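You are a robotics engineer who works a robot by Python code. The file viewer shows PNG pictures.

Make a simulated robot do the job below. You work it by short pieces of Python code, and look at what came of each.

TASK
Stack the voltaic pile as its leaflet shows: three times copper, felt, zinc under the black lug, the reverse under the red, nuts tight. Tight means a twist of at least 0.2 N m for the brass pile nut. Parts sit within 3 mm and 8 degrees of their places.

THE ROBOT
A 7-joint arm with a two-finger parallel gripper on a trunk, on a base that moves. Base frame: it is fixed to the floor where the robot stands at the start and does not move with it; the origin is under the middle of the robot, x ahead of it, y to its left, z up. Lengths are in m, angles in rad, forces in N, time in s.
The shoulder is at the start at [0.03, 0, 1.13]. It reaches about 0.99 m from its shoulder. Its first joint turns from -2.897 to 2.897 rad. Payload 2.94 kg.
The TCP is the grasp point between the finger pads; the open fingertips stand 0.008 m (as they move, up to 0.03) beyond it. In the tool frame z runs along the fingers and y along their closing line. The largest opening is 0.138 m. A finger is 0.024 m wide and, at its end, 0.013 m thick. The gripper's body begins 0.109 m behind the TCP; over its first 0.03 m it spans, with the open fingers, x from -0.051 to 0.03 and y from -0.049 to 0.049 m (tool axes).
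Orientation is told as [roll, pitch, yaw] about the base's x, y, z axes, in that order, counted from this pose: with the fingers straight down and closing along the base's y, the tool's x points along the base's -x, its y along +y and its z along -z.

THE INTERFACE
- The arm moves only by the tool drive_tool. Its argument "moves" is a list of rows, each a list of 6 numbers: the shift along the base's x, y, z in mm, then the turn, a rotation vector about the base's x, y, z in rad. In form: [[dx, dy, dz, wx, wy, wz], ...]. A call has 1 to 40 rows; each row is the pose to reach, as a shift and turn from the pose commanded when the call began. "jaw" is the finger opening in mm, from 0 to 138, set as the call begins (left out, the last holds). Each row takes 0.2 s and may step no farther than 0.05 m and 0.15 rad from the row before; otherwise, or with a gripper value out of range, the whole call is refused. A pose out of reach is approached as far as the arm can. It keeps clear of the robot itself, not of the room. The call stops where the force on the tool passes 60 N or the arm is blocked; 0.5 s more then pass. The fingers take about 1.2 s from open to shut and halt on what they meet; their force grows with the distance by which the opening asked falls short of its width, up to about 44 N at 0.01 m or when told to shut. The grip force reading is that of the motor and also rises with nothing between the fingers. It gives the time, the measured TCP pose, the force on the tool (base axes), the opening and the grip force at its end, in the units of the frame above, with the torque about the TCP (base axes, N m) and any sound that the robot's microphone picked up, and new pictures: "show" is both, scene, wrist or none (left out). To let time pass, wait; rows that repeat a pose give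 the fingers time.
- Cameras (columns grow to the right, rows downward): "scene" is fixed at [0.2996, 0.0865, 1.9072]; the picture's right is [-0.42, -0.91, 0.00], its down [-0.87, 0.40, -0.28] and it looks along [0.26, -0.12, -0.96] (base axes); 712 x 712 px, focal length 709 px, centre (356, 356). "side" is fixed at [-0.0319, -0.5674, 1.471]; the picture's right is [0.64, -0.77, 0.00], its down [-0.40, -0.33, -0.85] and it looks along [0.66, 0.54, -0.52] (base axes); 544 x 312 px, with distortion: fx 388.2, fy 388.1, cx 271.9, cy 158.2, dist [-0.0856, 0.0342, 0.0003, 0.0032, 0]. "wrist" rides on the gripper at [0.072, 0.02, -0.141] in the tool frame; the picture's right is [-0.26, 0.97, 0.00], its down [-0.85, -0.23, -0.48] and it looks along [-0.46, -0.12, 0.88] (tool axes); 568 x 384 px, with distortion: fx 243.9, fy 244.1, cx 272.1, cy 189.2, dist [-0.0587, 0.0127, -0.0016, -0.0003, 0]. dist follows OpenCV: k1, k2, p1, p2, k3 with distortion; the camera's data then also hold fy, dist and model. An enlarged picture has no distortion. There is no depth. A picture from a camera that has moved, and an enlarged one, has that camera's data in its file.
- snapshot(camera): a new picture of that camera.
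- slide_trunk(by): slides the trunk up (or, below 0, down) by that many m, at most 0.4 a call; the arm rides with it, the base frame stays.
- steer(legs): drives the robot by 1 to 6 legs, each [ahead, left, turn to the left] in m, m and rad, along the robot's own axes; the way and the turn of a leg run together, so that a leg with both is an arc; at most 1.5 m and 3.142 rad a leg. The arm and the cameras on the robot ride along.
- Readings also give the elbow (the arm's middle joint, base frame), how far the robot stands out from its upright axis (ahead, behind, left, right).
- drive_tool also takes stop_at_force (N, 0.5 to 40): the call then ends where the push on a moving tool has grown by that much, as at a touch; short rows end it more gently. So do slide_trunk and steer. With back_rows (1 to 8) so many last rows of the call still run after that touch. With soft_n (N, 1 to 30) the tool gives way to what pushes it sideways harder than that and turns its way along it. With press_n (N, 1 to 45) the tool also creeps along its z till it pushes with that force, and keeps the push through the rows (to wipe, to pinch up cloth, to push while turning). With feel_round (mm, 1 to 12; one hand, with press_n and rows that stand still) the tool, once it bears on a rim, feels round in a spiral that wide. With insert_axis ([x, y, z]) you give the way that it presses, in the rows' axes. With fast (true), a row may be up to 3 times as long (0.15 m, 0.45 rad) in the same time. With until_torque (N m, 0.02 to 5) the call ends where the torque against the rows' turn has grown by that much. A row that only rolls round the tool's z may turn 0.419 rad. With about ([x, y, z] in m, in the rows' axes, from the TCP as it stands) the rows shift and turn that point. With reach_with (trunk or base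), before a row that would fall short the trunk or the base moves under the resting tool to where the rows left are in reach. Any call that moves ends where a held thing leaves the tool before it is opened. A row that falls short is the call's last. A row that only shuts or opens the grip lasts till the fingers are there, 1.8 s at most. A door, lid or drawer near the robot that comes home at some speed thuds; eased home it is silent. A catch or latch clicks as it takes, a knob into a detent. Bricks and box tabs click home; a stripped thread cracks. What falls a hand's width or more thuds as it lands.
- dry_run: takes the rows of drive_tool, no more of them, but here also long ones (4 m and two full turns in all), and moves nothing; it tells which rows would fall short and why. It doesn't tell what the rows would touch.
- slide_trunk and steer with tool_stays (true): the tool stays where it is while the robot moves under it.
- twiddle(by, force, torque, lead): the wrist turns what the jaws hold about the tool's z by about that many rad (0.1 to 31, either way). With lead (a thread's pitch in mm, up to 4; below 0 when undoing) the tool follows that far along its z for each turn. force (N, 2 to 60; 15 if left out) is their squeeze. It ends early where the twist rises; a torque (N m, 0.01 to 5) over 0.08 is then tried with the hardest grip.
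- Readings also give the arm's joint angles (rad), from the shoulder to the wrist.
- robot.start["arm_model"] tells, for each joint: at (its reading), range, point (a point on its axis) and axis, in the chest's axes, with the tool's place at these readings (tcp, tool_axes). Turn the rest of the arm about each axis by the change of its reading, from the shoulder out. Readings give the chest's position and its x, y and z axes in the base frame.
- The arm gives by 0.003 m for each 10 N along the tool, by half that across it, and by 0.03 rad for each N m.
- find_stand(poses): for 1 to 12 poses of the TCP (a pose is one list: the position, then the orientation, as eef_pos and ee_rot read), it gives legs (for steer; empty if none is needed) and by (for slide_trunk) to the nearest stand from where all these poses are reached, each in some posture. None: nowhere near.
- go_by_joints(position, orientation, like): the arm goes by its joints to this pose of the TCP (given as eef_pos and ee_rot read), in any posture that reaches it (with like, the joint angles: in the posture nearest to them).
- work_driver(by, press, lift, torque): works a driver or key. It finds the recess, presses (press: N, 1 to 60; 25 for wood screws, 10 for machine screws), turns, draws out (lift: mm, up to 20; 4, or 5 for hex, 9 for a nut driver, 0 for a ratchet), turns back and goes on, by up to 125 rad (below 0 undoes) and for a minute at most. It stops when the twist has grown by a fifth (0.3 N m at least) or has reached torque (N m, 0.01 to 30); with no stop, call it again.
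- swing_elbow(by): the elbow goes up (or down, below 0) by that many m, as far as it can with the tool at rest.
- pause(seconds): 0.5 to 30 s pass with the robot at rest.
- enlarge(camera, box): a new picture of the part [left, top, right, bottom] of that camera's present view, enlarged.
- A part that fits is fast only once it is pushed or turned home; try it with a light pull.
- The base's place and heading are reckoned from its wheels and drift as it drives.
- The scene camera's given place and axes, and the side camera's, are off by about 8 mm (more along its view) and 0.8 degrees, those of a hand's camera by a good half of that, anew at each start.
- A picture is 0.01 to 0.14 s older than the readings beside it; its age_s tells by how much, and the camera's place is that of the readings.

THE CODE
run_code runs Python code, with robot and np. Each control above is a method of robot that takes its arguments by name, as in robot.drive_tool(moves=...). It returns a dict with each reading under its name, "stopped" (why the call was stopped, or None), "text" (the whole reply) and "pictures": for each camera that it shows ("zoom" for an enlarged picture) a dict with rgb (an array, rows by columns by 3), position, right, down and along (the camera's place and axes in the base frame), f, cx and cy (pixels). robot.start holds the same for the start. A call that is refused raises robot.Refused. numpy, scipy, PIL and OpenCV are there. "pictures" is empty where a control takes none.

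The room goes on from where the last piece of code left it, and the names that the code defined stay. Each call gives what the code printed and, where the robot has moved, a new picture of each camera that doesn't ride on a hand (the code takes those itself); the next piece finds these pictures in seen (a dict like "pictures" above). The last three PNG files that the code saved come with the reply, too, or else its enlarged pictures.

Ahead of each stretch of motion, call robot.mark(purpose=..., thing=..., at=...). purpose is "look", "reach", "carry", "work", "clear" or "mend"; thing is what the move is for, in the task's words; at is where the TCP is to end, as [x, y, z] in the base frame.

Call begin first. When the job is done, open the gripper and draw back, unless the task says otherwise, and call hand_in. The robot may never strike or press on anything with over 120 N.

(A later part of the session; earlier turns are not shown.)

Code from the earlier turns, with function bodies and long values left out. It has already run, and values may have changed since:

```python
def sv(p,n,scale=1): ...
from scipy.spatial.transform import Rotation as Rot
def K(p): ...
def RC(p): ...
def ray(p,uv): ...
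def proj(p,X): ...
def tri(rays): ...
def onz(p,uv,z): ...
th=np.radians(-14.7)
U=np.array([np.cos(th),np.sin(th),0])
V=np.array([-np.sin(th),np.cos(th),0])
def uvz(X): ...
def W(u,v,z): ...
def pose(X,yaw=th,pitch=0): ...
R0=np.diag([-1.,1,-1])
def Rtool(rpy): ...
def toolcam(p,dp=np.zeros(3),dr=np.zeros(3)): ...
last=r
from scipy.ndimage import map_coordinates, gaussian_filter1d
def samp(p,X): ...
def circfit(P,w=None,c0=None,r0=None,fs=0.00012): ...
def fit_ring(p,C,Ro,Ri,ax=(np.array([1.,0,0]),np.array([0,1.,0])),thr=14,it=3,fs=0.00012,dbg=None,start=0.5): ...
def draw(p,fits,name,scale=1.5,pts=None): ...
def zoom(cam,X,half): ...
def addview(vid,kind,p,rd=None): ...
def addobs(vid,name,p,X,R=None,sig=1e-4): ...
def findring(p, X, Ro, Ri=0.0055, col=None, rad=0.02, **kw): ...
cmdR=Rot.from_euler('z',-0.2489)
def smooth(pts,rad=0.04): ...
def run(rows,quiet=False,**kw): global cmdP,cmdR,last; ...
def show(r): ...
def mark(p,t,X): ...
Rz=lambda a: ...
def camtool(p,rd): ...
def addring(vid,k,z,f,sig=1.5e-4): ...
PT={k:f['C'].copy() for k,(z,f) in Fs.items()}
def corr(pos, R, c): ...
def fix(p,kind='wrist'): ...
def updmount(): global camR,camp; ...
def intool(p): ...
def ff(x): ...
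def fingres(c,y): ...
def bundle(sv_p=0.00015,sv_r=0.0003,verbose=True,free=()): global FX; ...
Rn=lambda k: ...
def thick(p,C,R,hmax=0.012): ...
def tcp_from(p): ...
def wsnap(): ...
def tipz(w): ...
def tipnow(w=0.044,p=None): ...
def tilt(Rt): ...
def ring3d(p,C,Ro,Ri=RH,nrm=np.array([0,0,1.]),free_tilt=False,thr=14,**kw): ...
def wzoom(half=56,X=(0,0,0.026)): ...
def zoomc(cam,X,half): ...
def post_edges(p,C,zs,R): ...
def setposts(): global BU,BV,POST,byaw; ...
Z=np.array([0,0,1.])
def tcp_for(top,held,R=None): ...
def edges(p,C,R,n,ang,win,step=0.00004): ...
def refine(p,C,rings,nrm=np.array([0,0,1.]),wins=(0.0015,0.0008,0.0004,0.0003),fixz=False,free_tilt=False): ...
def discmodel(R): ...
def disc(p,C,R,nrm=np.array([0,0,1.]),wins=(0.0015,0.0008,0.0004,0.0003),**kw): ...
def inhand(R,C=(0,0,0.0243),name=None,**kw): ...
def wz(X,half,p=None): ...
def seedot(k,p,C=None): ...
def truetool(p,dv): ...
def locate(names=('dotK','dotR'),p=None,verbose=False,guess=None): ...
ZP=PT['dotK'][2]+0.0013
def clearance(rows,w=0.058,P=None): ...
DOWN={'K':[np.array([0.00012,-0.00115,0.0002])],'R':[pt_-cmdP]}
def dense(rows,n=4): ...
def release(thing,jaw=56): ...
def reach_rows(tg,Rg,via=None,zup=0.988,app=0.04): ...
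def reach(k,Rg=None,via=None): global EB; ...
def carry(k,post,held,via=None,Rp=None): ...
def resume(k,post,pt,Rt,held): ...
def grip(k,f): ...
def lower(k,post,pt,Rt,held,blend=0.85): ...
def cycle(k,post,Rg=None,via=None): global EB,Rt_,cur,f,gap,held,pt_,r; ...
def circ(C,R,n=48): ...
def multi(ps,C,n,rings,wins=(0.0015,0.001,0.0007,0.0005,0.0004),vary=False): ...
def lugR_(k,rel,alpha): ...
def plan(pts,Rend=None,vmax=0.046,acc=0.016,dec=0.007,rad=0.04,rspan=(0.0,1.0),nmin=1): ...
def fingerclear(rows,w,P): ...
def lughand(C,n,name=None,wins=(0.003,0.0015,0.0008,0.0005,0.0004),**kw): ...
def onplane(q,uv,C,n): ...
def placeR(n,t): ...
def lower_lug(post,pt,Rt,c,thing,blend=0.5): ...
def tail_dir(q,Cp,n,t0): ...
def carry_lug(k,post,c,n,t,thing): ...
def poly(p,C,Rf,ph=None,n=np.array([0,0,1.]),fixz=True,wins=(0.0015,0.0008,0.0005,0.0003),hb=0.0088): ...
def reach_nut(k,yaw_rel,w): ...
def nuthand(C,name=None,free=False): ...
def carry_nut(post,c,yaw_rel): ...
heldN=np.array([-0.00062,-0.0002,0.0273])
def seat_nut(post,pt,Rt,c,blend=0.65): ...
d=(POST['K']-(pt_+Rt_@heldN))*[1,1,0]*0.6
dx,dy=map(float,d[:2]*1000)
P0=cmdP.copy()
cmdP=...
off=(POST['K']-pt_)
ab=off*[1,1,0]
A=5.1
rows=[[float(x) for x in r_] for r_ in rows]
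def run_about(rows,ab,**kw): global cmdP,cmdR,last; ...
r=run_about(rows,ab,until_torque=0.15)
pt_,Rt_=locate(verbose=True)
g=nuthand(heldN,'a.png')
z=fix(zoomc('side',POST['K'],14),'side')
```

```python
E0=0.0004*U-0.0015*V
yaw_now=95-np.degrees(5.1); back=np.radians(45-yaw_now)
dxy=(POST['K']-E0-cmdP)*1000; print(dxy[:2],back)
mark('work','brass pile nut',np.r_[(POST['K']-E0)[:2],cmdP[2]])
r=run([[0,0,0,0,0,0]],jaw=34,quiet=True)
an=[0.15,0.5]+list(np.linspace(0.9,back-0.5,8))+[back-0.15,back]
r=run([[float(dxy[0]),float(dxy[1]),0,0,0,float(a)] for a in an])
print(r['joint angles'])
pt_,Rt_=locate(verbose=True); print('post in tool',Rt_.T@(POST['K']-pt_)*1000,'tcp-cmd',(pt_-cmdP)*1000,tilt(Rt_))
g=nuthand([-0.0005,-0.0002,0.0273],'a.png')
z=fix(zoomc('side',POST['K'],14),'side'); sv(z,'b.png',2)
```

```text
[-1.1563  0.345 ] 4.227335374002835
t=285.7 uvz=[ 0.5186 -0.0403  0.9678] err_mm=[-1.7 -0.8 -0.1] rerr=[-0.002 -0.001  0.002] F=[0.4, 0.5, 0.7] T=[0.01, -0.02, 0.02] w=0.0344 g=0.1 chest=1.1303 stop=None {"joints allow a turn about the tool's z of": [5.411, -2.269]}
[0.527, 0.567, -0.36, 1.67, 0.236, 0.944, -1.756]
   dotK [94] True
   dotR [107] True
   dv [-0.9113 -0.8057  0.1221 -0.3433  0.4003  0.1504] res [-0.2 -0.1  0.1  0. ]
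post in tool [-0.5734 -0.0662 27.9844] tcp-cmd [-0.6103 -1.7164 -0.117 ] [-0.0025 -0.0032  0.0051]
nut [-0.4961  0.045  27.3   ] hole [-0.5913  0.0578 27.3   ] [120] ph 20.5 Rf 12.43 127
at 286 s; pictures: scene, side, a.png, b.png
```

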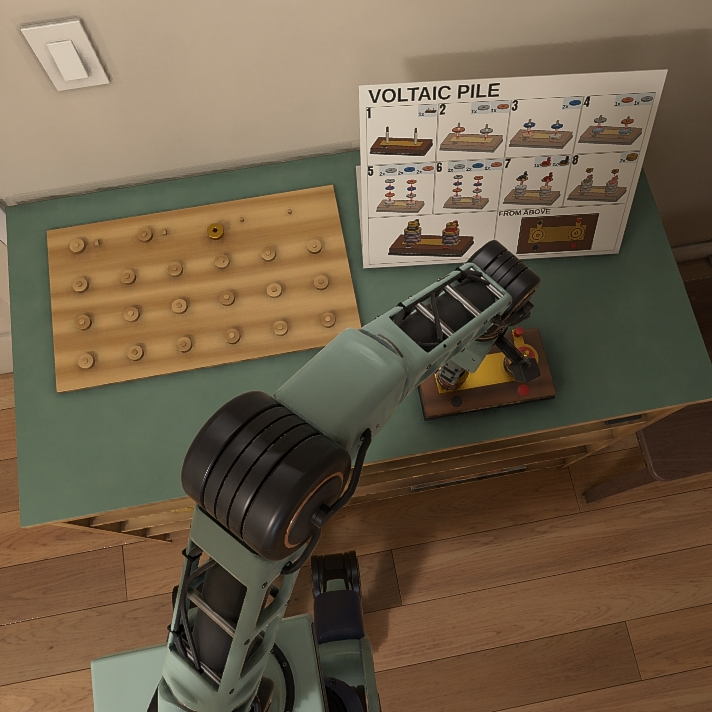

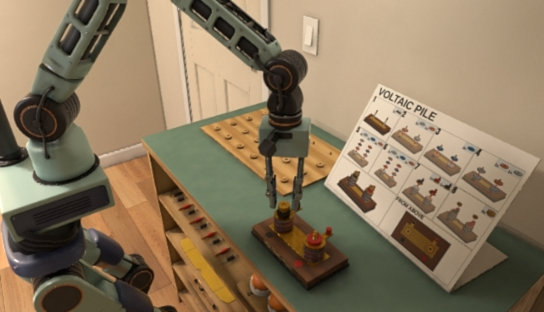

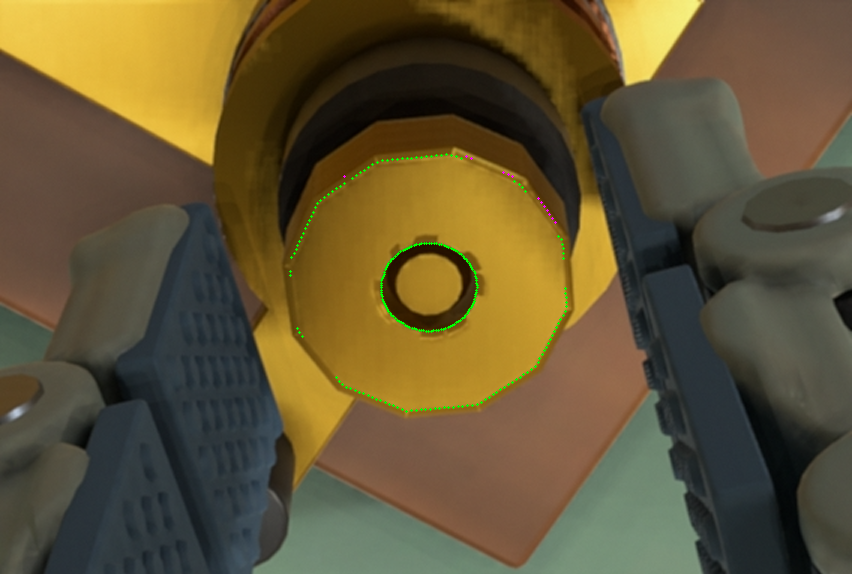

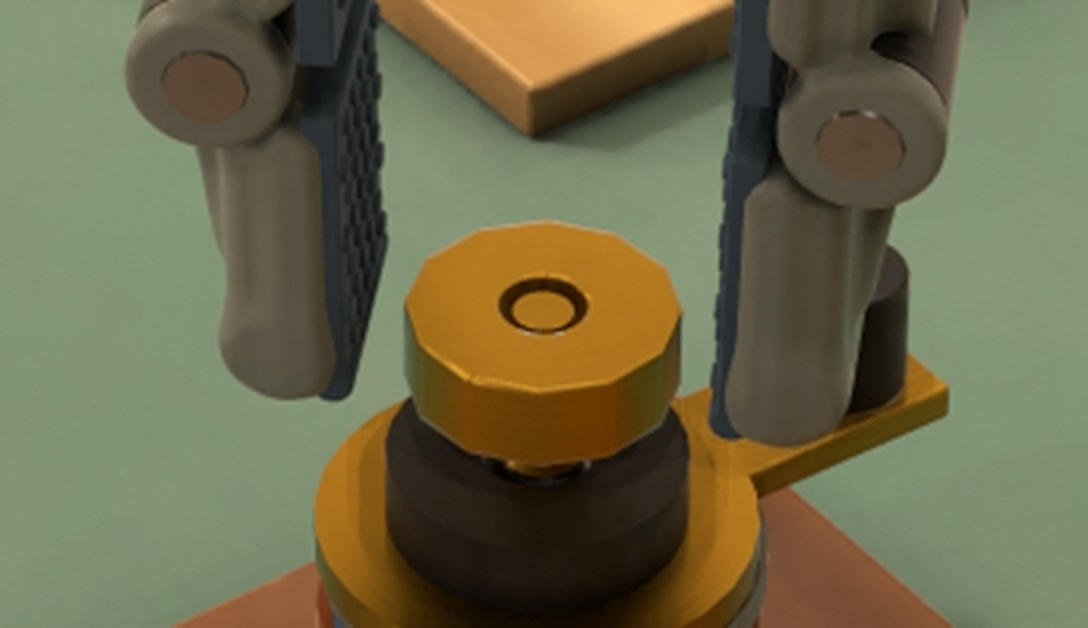

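```python
mark('work','brass pile nut',cmdP-Z*0.004)
r=robot.twiddle(by=23,force=15,torque=0.3,lead=1.25); last=r; print(r['text'])
p=wsnap(); sv(wzoom(50),'a.png',1.5)
z=fix(zoomc('side',POST['K']-Z*0.005,14),'side'); sv(z,'b.png',2)
sv(zoomc('scene',POST['K']-V*0.05-Z*0.03,62),'c.png',1.2)
```

```text
t: 344.1
eef_pos: [0.4923, -0.1702, 0.9628]
ee_rot: [-0.016, 0.002, 1.737]
wrist_force: [0.2, 0.3, 0.4]
mean force: [0.01, 0.04, 0.03]
torque: [-0.04, -0.03, -0.01]
width: 0.04
grip_force: 0.0
joint angles: [0.105, 0.801, -1.025, 1.679, 0.771, 1.11, 2.936]
elbow: [0.4771, 0.1534, 1.3698]
trunk travel left (down, up): [-0.351, 0.103]
robot x, y, heading: [0.2045, 0.2831, -0.25]
stands out: [0.446, 0.283, 0.283, 0.465]
chest position: [0.2037, 0.2828, 1.1301]
chest axes: [[0.9692, -0.2464, 0.0], [0.2464, 0.9692, 0.0], [0.0, 0.0, 1.0]]
fingers rolled: 20.769
strokes: 7
at 344 s; pictures: scene, side, a.png, b.png, c.png
```

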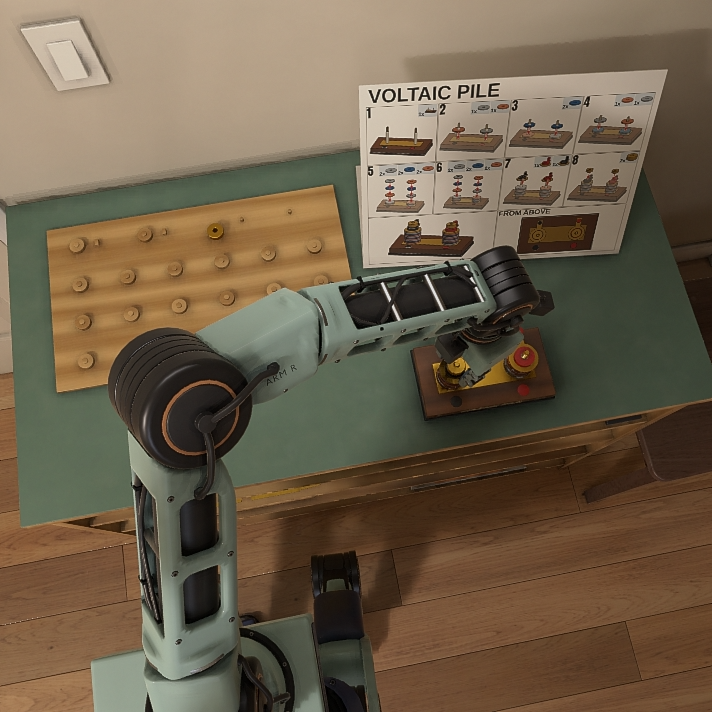

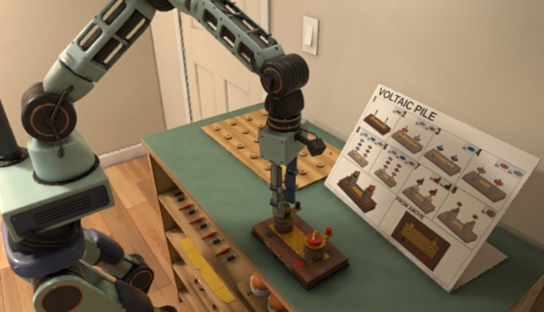

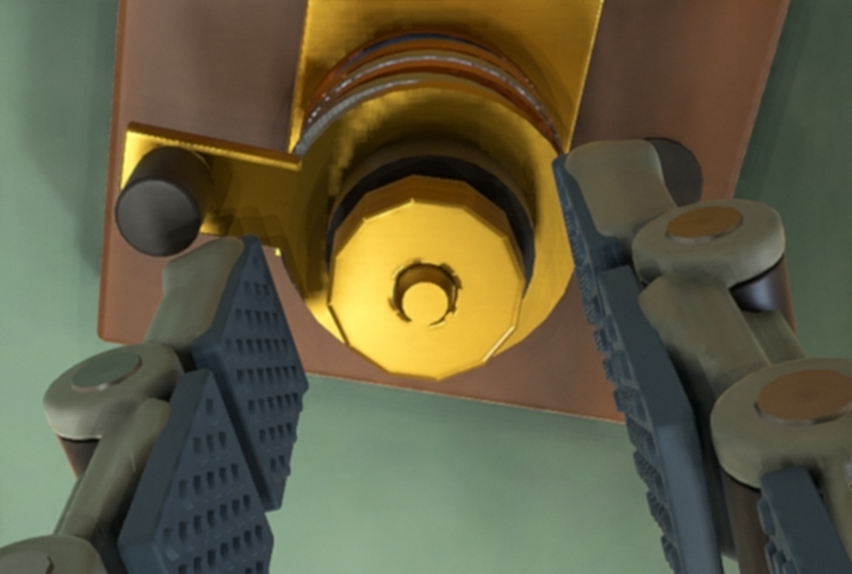

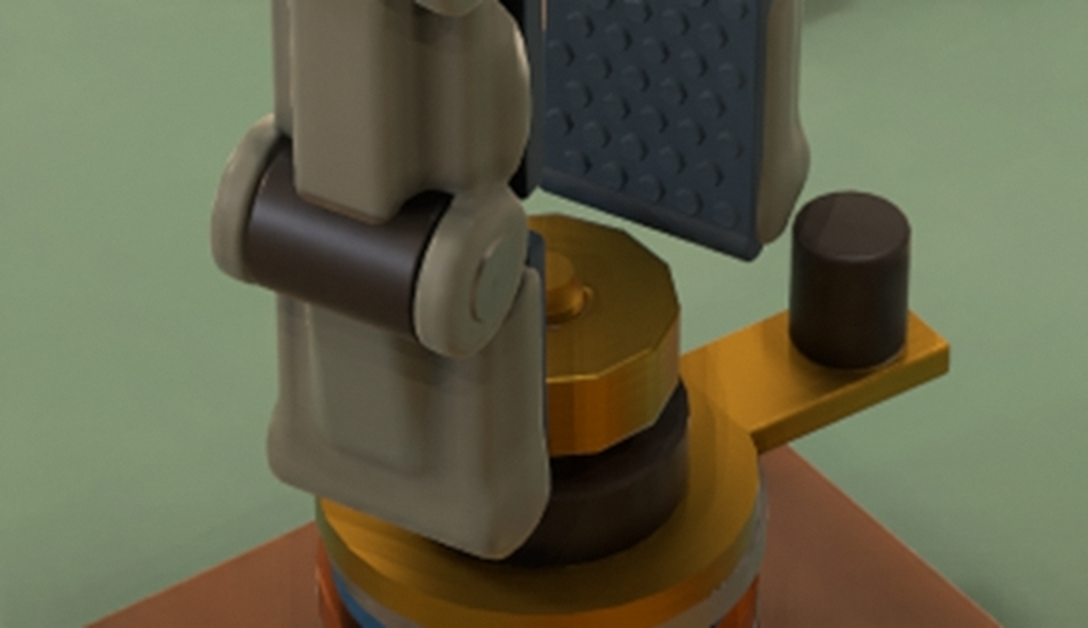

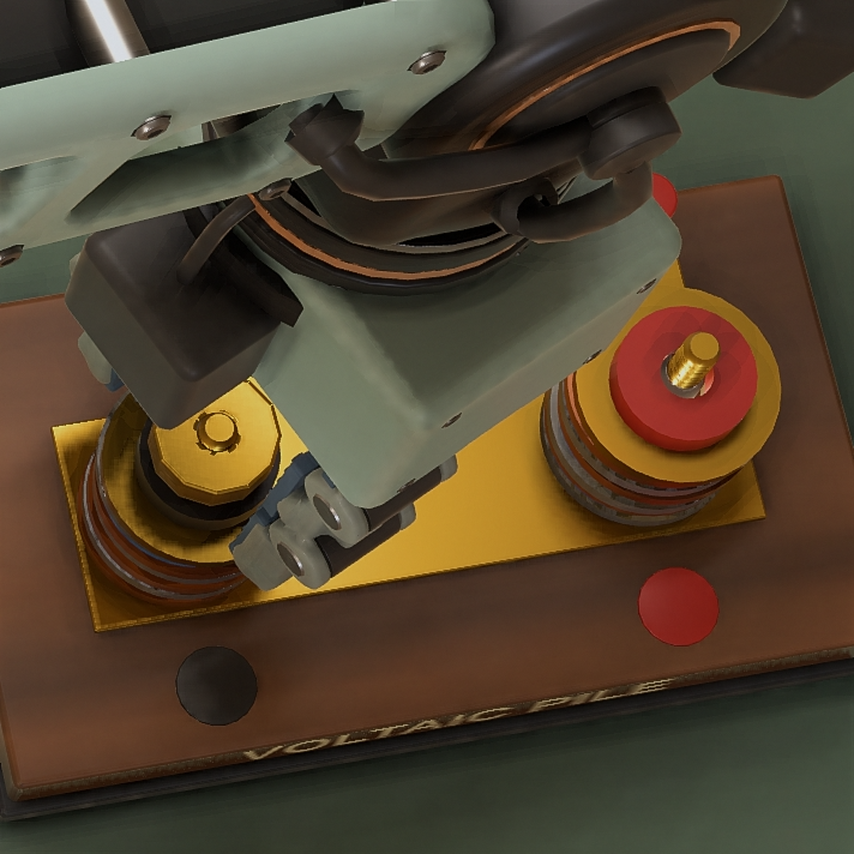

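```python
pt_,Rt_=locate(verbose=True); print('post in tool',Rt_.T@(POST['K']-pt_)*1000, 'tips over knob',(pt_[2]-0.0326-(ZP+0.054))*1000, Rot.from_matrix(Rt_@R0).as_euler('xyz'), (pt_-cmdP)*1000)
def nut_height(post):
    z=fix(zoomc('side',POST[post]-Z*0.005,12),'side'); best=[]
    o=z['position']; C=POST[post]; a0=np.arctan2(*(o-C)[[1,0]])
    out={}
    for nm,R,an,rng in (('top far',0.0131,a0+np.pi+np.linspace(-1.0,-0.2,15),(-0.006,0.003)),('top far2',0.0131,a0+np.pi+np.linspace(0.2,1.0,15),(-0.006,0.003)),('body low',0.0132,a0+np.linspace(0.2,0.9,15),(-0.015,-0.008)),('body low2',0.0132,a0-np.linspace(0.2,0.9,15),(-0.015,-0.008))):
        hs=np.arange(*rng,0.00005); I=samp(z,C+R*np.c_[np.cos(an),np.sin(an),0*an][:,None,:]+hs[None,:,None]*Z)
        G=np.linalg.norm(np.gradient(gaussian_filter1d(I,2,axis=1),axis=1),axis=2); out[nm]=round(float(np.median(hs[G.argmax(1)]))*1000,2)
    return out
print(nut_height('K'))
```

```text
dotK [40] False
   dotR [115] True
   dv [-0.5825 -0.768  -0.1727 -0.4511  0.2647  0.308 ] res [-0.1 -0.1]
post in tool [-0.7257 -0.4713 22.5838] tips over knob 0.07709652577525539 [-0.0135  0.0025  1.7373] [-0.6476 -2.3415 -5.523 ]
{'top far': -1.6, 'top far2': -0.5, 'body low': -12.4, 'body low2': -12.1}
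at 344 s; pictures: 708_zoom.png, 709_zoom.png, 710_zoom.png
```

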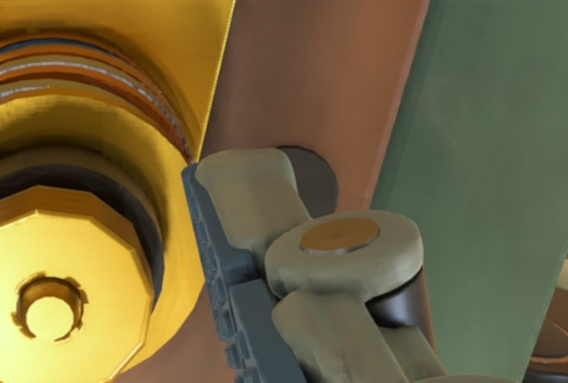

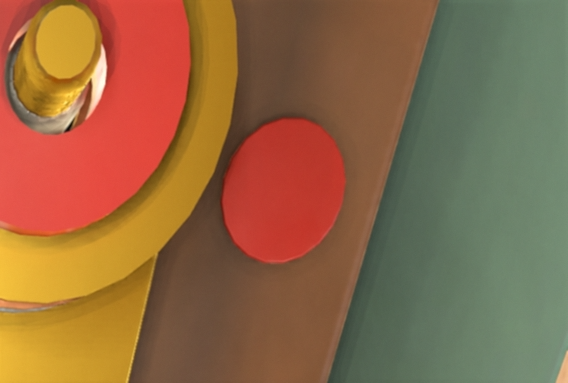

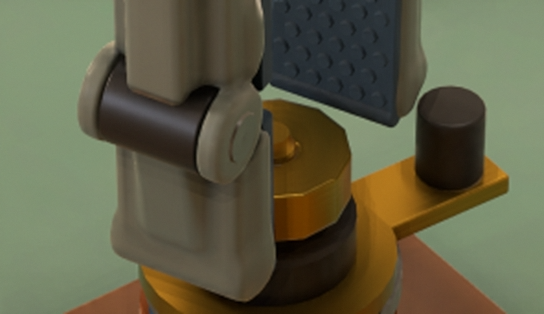

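```python
cmdR=Rz(1.737); cmdP=np.r_[cmdP[:2],pt_[2]]
back=4.4
an=[0.0,0.15,0.5]+list(np.linspace(0.9,back-0.5,9))+[back-0.15,back]
mark('work','brass pile nut',cmdP+Z*0.0016)
r=run([[0,0,1.6,0,0,float(a)] for a in an])
print(r['joint angles'],r['ee_rot'])
pt_,Rt_=locate(verbose=True); print('post in tool',Rt_.T@(POST['K']-pt_)*1000,'tips over knob',(pt_[2]-0.0326-(ZP+0.054))*1000,'tcp-cmd',(pt_-cmdP)*1000,tilt(Rt_))
print(nut_height('K'))
g=nuthand([-0.0005,-0.0002,0.0275],'a.png'); z=fix(zoomc('side',POST['K']-Z*0.005,14),'side'); sv(z,'b.png',2)
```

```text
t=347.3 uvz=[ 0.5208 -0.0394  0.9638] err_mm=[ 0.6 -0.5 -0.2] rerr=[-0.016  0.002  0.004] F=[0.6, 0.4, 0.2] T=[0.02, -0.01, -0.02] w=0.04 g=0.1 chest=1.1301 stop=None {"joints allow a turn about the tool's z of": [4.712, -2.793]}
[0.747, 0.541, -0.056, 1.684, 0.024, 0.906, -0.915] [-0.016, 0.0, -0.142]
   dotK [102] True
   dotR [107] True
   dv [ -1.4488  -0.4764  -0.2309  -0.4458   1.9454 -18.4734] res [ 0.   0.5 -0.1 -0.6]
post in tool [-0.6811 -0.1049 24.5778] tips over knob 2.075904401462214 tcp-cmd [-0.6206 -1.1353  0.3988] [-0.0084  0.0011 -0.0114]
{'top far': -3.55, 'top far2': 0.55, 'body low': -12.45, 'body low2': -12.45}
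nut [-0.4223 -0.3284 27.5   ] hole [-0.5068 -0.4357 27.5   ] [50] ph 25.8 Rf 12.39 116
at 347 s; pictures: scene, side, a.png, b.png
```

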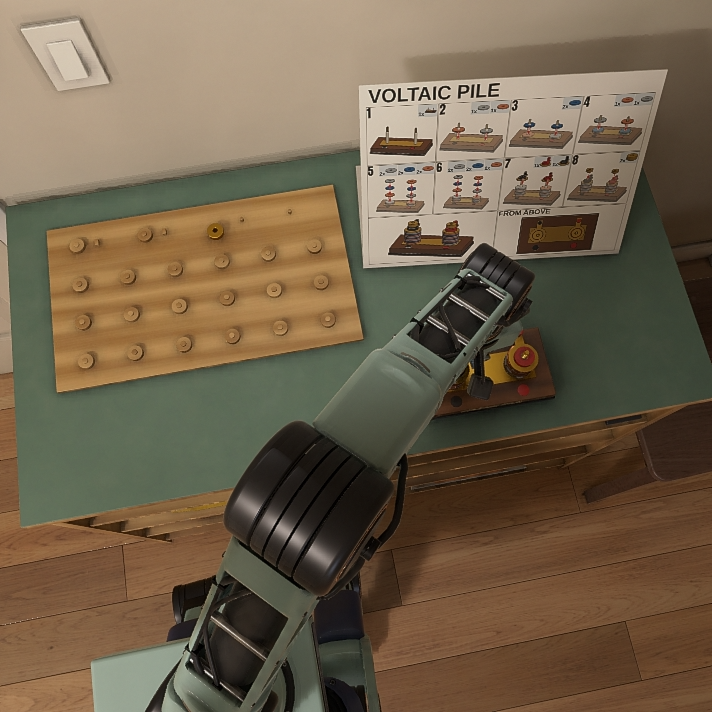

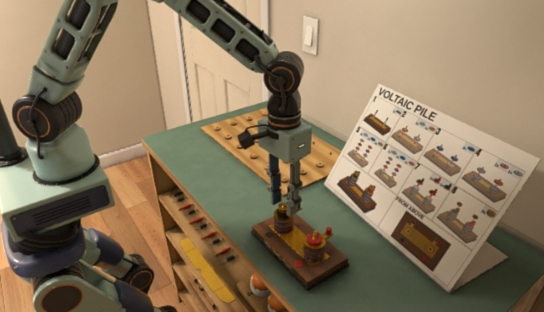

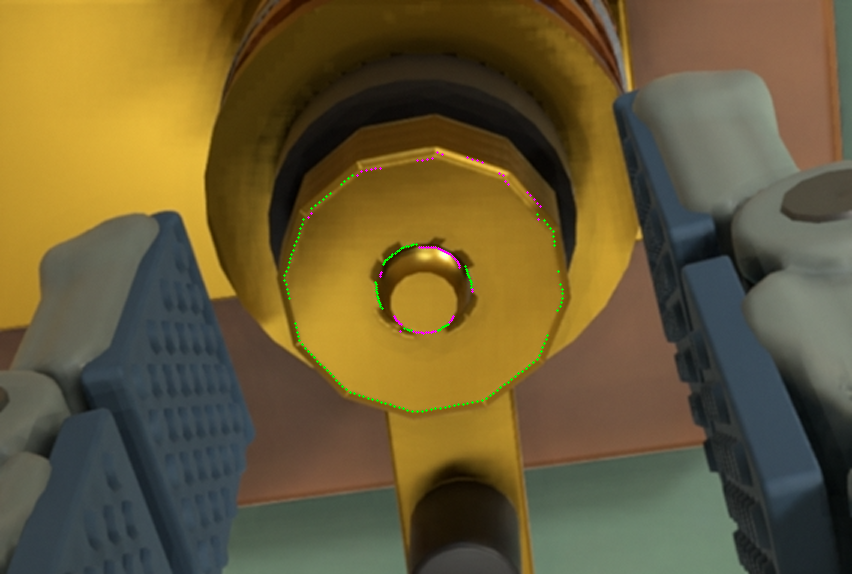

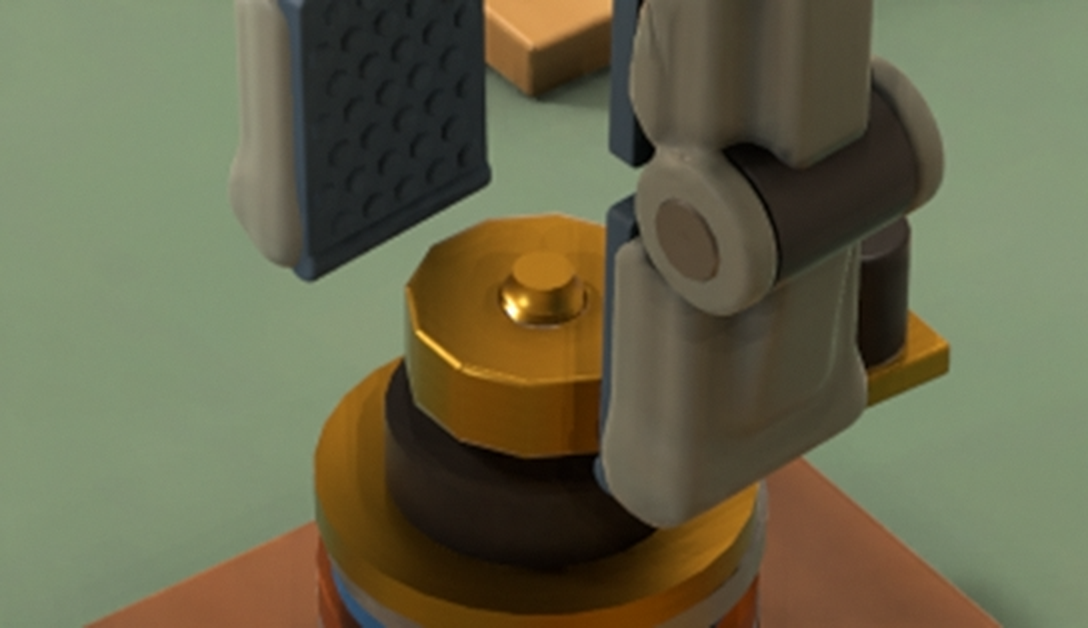

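```python
mark('work','brass pile nut',cmdP-Z*0.0005)
r=robot.twiddle(by=7,force=15,torque=0.3,lead=1.25); last=r; print(r['text'])
sv(wzoom(50),'a.png',1.5)
z=fix(zoomc('side',POST['K']-Z*0.005,14),'side'); sv(z,'b.png',2)
sv(zoomc('scene',POST['K']-V*0.05-Z*0.03,62),'c.png',1.2); print(nut_height('K'))
```

```text
t: 357.4
eef_pos: [0.4938, -0.1705, 0.9637]
ee_rot: [-0.014, -0.001, -0.264]
wrist_force: [-0.7, -0.4, -0.6]
mean force: [0.03, 0.05, -0.16]
torque: [0.0, 0.03, 0.0]
width: 0.04
grip_force: 0.1
joint angles: [0.728, 0.543, -0.082, 1.681, 0.042, 0.909, -0.812]
elbow: [0.3517, 0.0965, 1.4189]
trunk travel left (down, up): [-0.35, 0.103]
robot x, y, heading: [0.2045, 0.2831, -0.25]
stands out: [0.444, 0.283, 0.283, 0.417]
chest position: [0.2037, 0.2828, 1.1301]
chest axes: [[0.9692, -0.2464, 0.0], [0.2464, 0.9692, 0.0], [0.0, 0.0, 1.0]]
fingers rolled: 0.017
strokes: 2
stopped: the twist at the wrist rose to the torque asked for
{'top far': -0.15, 'top far2': -0.2, 'body low': -12.65, 'body low2': -12.55}
at 357 s; pictures: scene, side, a.png, b.png, c.png
```

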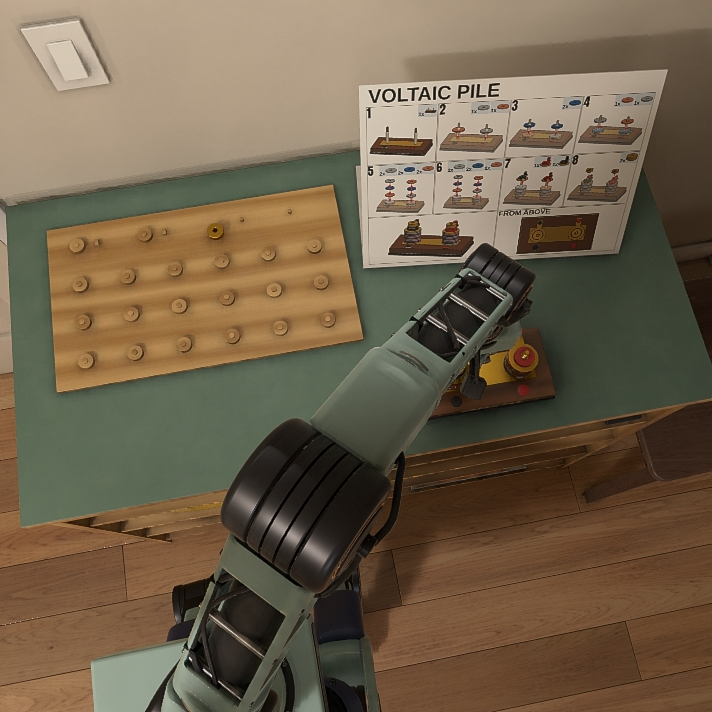

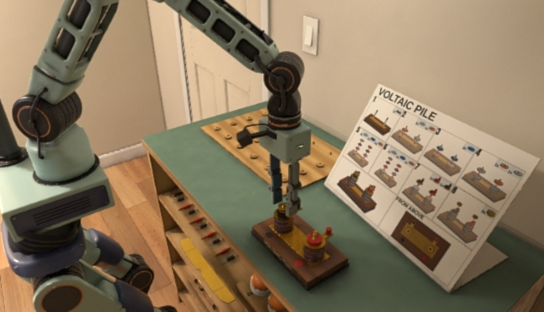

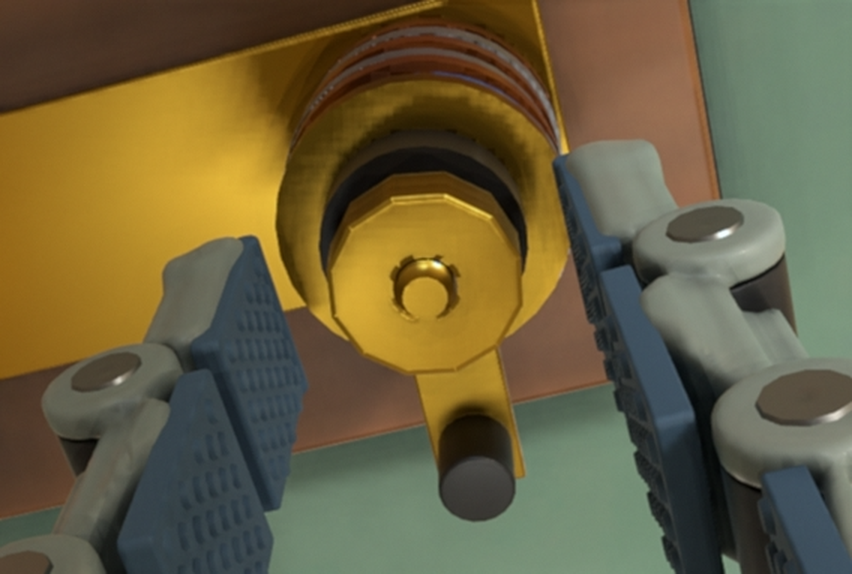

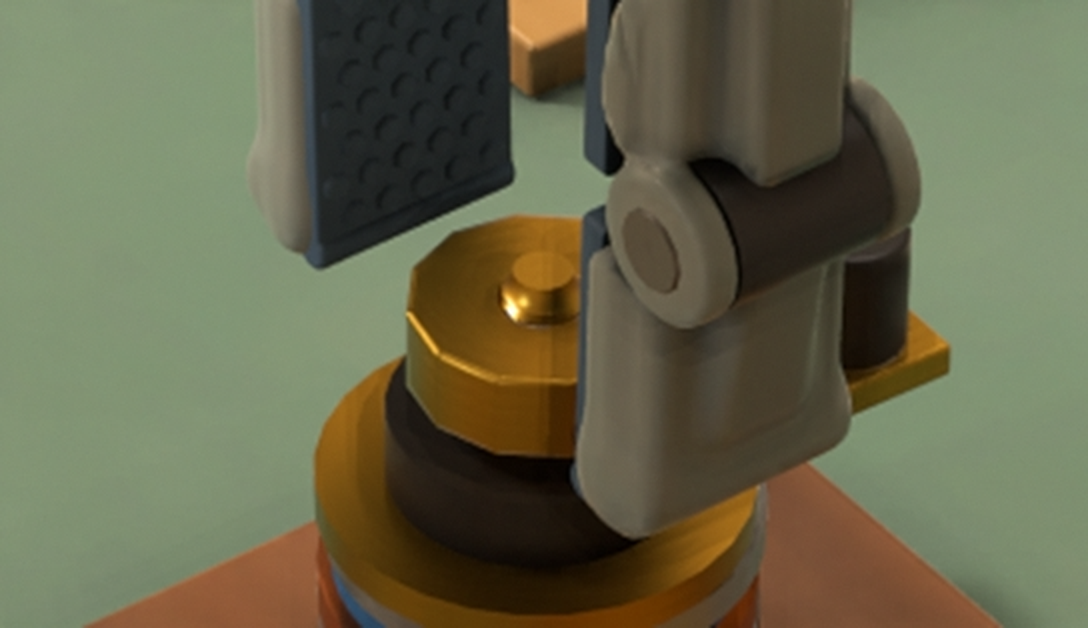

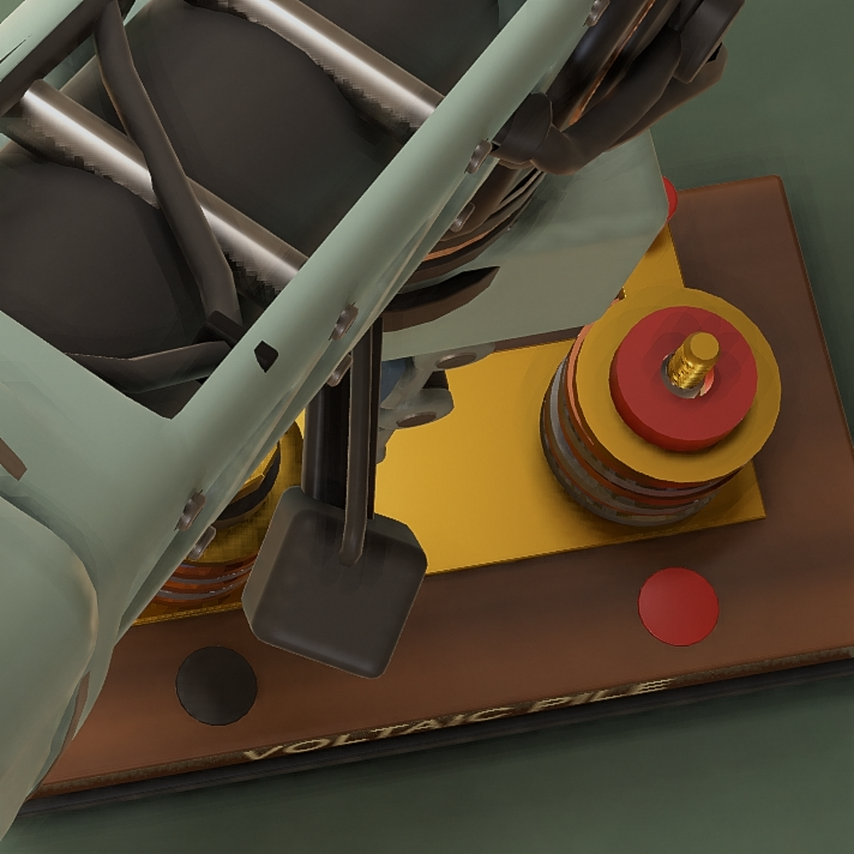

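```python
g=nuthand([-0.0005,-0.0002,0.0278],'a.png')
cmdR=Rot.from_euler('xyz',last['ee_rot']); pt_,Rt_=locate(); cmdP=np.r_[cmdP[:2],pt_[2]]
print('post in tool',Rt_.T@(POST['K']-pt_)*1000)
e1=np.cross([0,1.,0],[0,0,-1.]); e2=np.cross([0,0,-1.],e1)
dn=Rt_@(np.cos(np.radians(g['ph']))*e1+np.sin(np.radians(g['ph']))*e2); fw=Rt_@np.array([-1.,0,0])
off_=(np.degrees(np.arctan2(dn[1],dn[0])-np.arctan2(fw[1],fw[0]))+15)%30-15; print('flats are off by',off_)
```

```text
nut [-0.6634 -0.1761 27.8   ] hole [-0.9589 -0.31   27.8   ] [45] ph 18.8 Rf 12.41 130
post in tool [-0.6132 -0.2454 23.7744]
flats are off by -11.200089963619774
at 357 s; pictures: a.png
```

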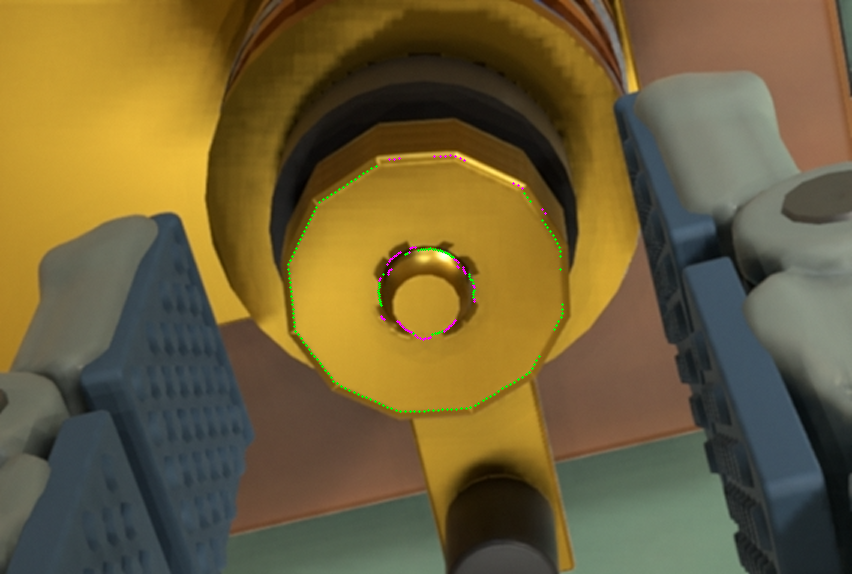

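```python
def square_and_grip(off_deg,post,pt,Rt):
    yaw=cmdR.as_euler('xyz')[2]+np.radians(off_deg); Rn_=Rz(yaw); w=(Rn_*cmdR.inv()).as_rotvec()
    ab=cmdR.apply([0,0,-0.03]); d=(ab-Rot.from_rotvec(w).apply(ab))*1000
    n=max(1,int(np.ceil(np.linalg.norm(w)/0.14)))
    mark('work','brass pile nut',cmdP+d/1000)
    r=run([[*map(float,d*(i+1)/n),*map(float,w*(i+1)/n)] for i in range(n)],jaw=32,quiet=True)
    r=run([[0,0,0,0,0,0]],jaw=10); return r
r=square_and_grip(off_,'K',pt_,Rt_)
g0=nuthand([-0.0005,-0.0002,0.0278],'a.png'); y0=r['ee_rot'][2]
r=run([[0,0,0,0,0,-0.006*(i+1)] for i in range(16)],until_torque=0.3); print(r['text'])
g1=nuthand([-0.0005,-0.0002,0.0278],'b.png'); print('turned',r['ee_rot'][2]-y0)
```

```text
t=358.9 uvz=[ 0.5197 -0.0398  0.962 ] err_mm=[-0.4 -0.1 -1.6] rerr=[ 0.003 -0.004  0.005] F=[-0.4, -0.9, 0.1] T=[0.05, -0.01, -0.01] w=0.0267 g=43.7 chest=1.1301 stop=None {'mean force': [-0.15, -0.43, 0.31], "joints allow a turn about the tool's z of": [4.363, -3.142]}
nut [-1.8463 -0.2799 27.8   ] hole [-1.953  -0.5861 27.8   ] [48] ph 0.5 Rf 12.42 117
t=360.2 uvz=[ 0.5198 -0.0399  0.962 ] err_mm=[0. 0. 0.] rerr=[ 0.006  0.003 -0.002] F=[-1.1, 1.7, 0.7] T=[-0.03, 0.04, 0.01] w=0.0267 g=44.2 chest=1.1301 stop=stopped in row 4: the torque grew by the amount asked; the commanded pose is now the measured one {"joints allow a turn about the tool's z of": [4.363, -3.142], 'stopped in row 4': 'the torque grew by the amount asked; the commanded pose is now the measured one'}
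t: 360.2
eef_pos: [0.4927, -0.1705, 0.962]
ee_rot: [0.004, 0.005, -0.461]
wrist_force: [-1.1, 1.7, 0.7]
torque: [-0.03, 0.04, 0.01]
width: 0.0267
grip_force: 44.2
joint angles: [0.705, 0.555, -0.122, 1.667, 0.082, 0.93, -0.644]
elbow: [0.3573, 0.0967, 1.4191]
joints allow a turn about the tool's z of: [4.363, -3.142]
trunk travel left (down, up): [-0.35, 0.103]
robot x, y, heading: [0.2045, 0.2831, -0.25]
stands out: [0.445, 0.283, 0.283, 0.422]
chest position: [0.2036, 0.2828, 1.1301]
chest axes: [[0.9692, -0.2464, 0.0001], [0.2464, 0.9692, 0.0], [-0.0001, 0.0, 1.0]]
stopped in row 4: the torque grew by the amount asked; the commanded pose is now the measured one
nut [-1.7562 -0.0074 27.8   ] hole [-1.922  -0.5107 27.8   ] [48] ph 0.4 Rf 12.65 90
turned -0.007000000000000006
at 360 s; pictures: scene, side, a.png, b.png
```

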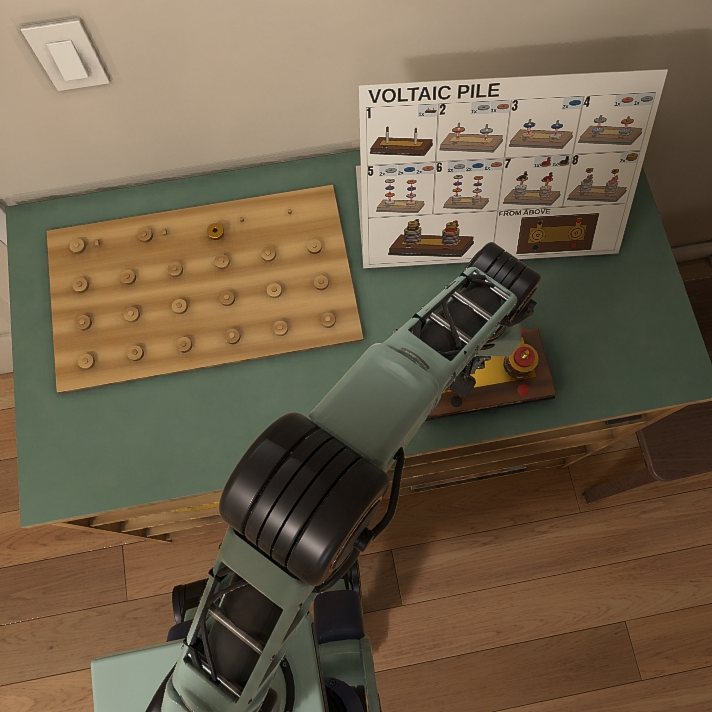

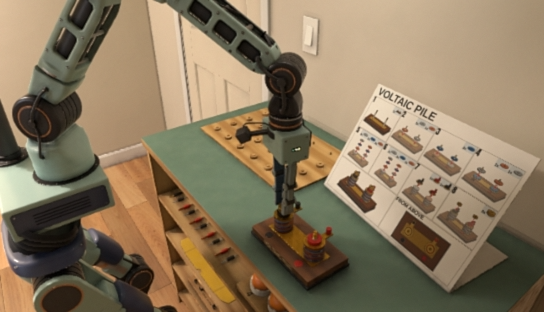

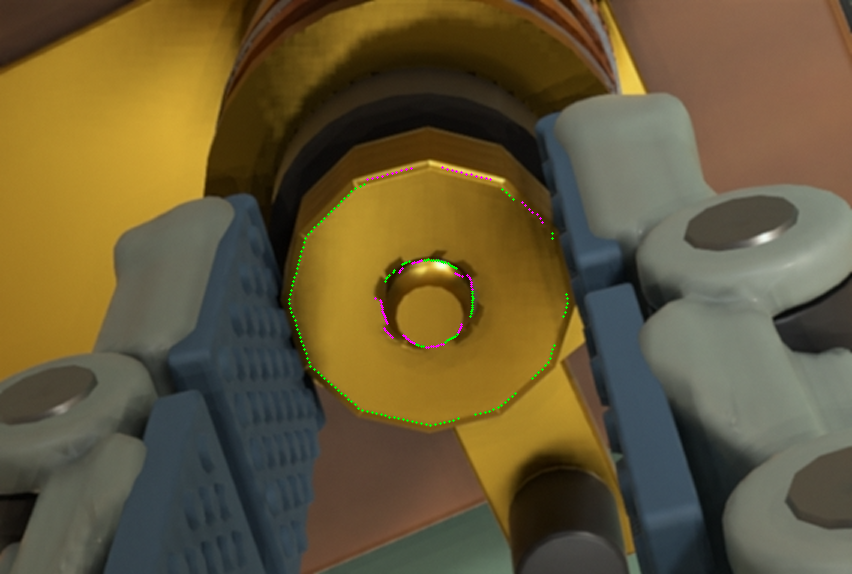

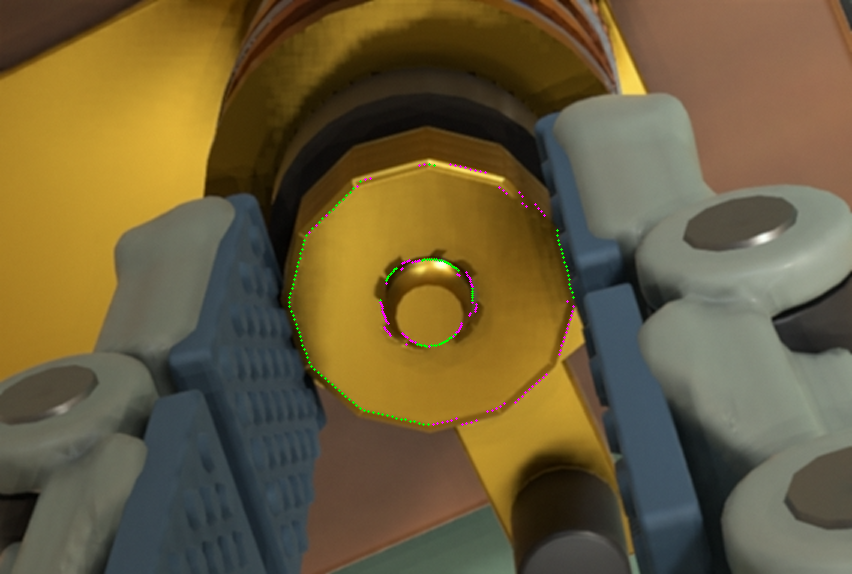

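```python
pt_,Rt_=locate(verbose=True); print(Rot.from_matrix(Rt_@R0).as_euler('xyz'),(pt_-np.array(last['eef_pos']))*1000)
cmdP=pt_-np.array([-0.0003,-0.0012,0.0]); cmdR=Rot.from_matrix([Rt_@R0,Rot.from_euler('xyz',last['ee_rot']).as_matrix()]).mean()
z=fix(zoomc('scene',PT['nut2'],30),'scene'); g=poly(z,PT['nut2'],0.01302); print((g['c3']-PT['nut2'])*1000,(np.degrees(g['ph']-th))%30,g['good'])
rows,tg=reach_nut('nut2',-7.2,0.044)
release('brass pile nut',jaw=44)
mark('reach','brass pile nut',tg); r=run(rows)
pt_,Rt=tcp_from(wsnap()); zt=((pt_[2]+last['eef_pos'][2]+cmdP[2]-0.0003)/3-PT['nut2'][2]); print(zt,tilt(Rt))
g=nuthand([0.0,-0.0003,zt],'a.png')
zb3=fix(zoomc('scene',POST['K']-V*0.05-Z*0.03,62),'scene'); sv(zb3,'c.png',1.2)
```

```text
dotK [108] True
   dotR [114] True
   dv [ 0.1606 -1.2659 -0.4409 -0.5974  0.2502 -1.1011] res [ 0.2  0.1 -0.2 -0.3]
[ 0.0053  0.0023 -0.4625] [-0.8576 -0.3735  1.1381]
[ 0.0137 -0.0247  0.    ] 22.88268453310658 [86, 70, 60]
21 (np.float64(0.0857), (39, 0)) 0.0206 every row is in reach
t=365.6 uvz=[0.8328 0.2823 0.8961] err_mm=[ 0.1 -1.1 -0.5] rerr=[ 0.002 -0.005 -0.003] F=[0.8, -0.3, -0.2] T=[-0.02, -0.02, 0.0] w=0.0436 g=0.1 chest=1.1301 stop=None {"joints allow a turn about the tool's z of": [3.142, -3.316]}
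0.027786479820808063 [ 0.0023 -0.0048  0.0011]
nut [ 0.4288  0.2728 27.7865] hole [ 0.4164  0.2826 27.7865] [110] ph 29.8 Rf 13.05 121
at 366 s; pictures: scene, side, a.png, c.png
```

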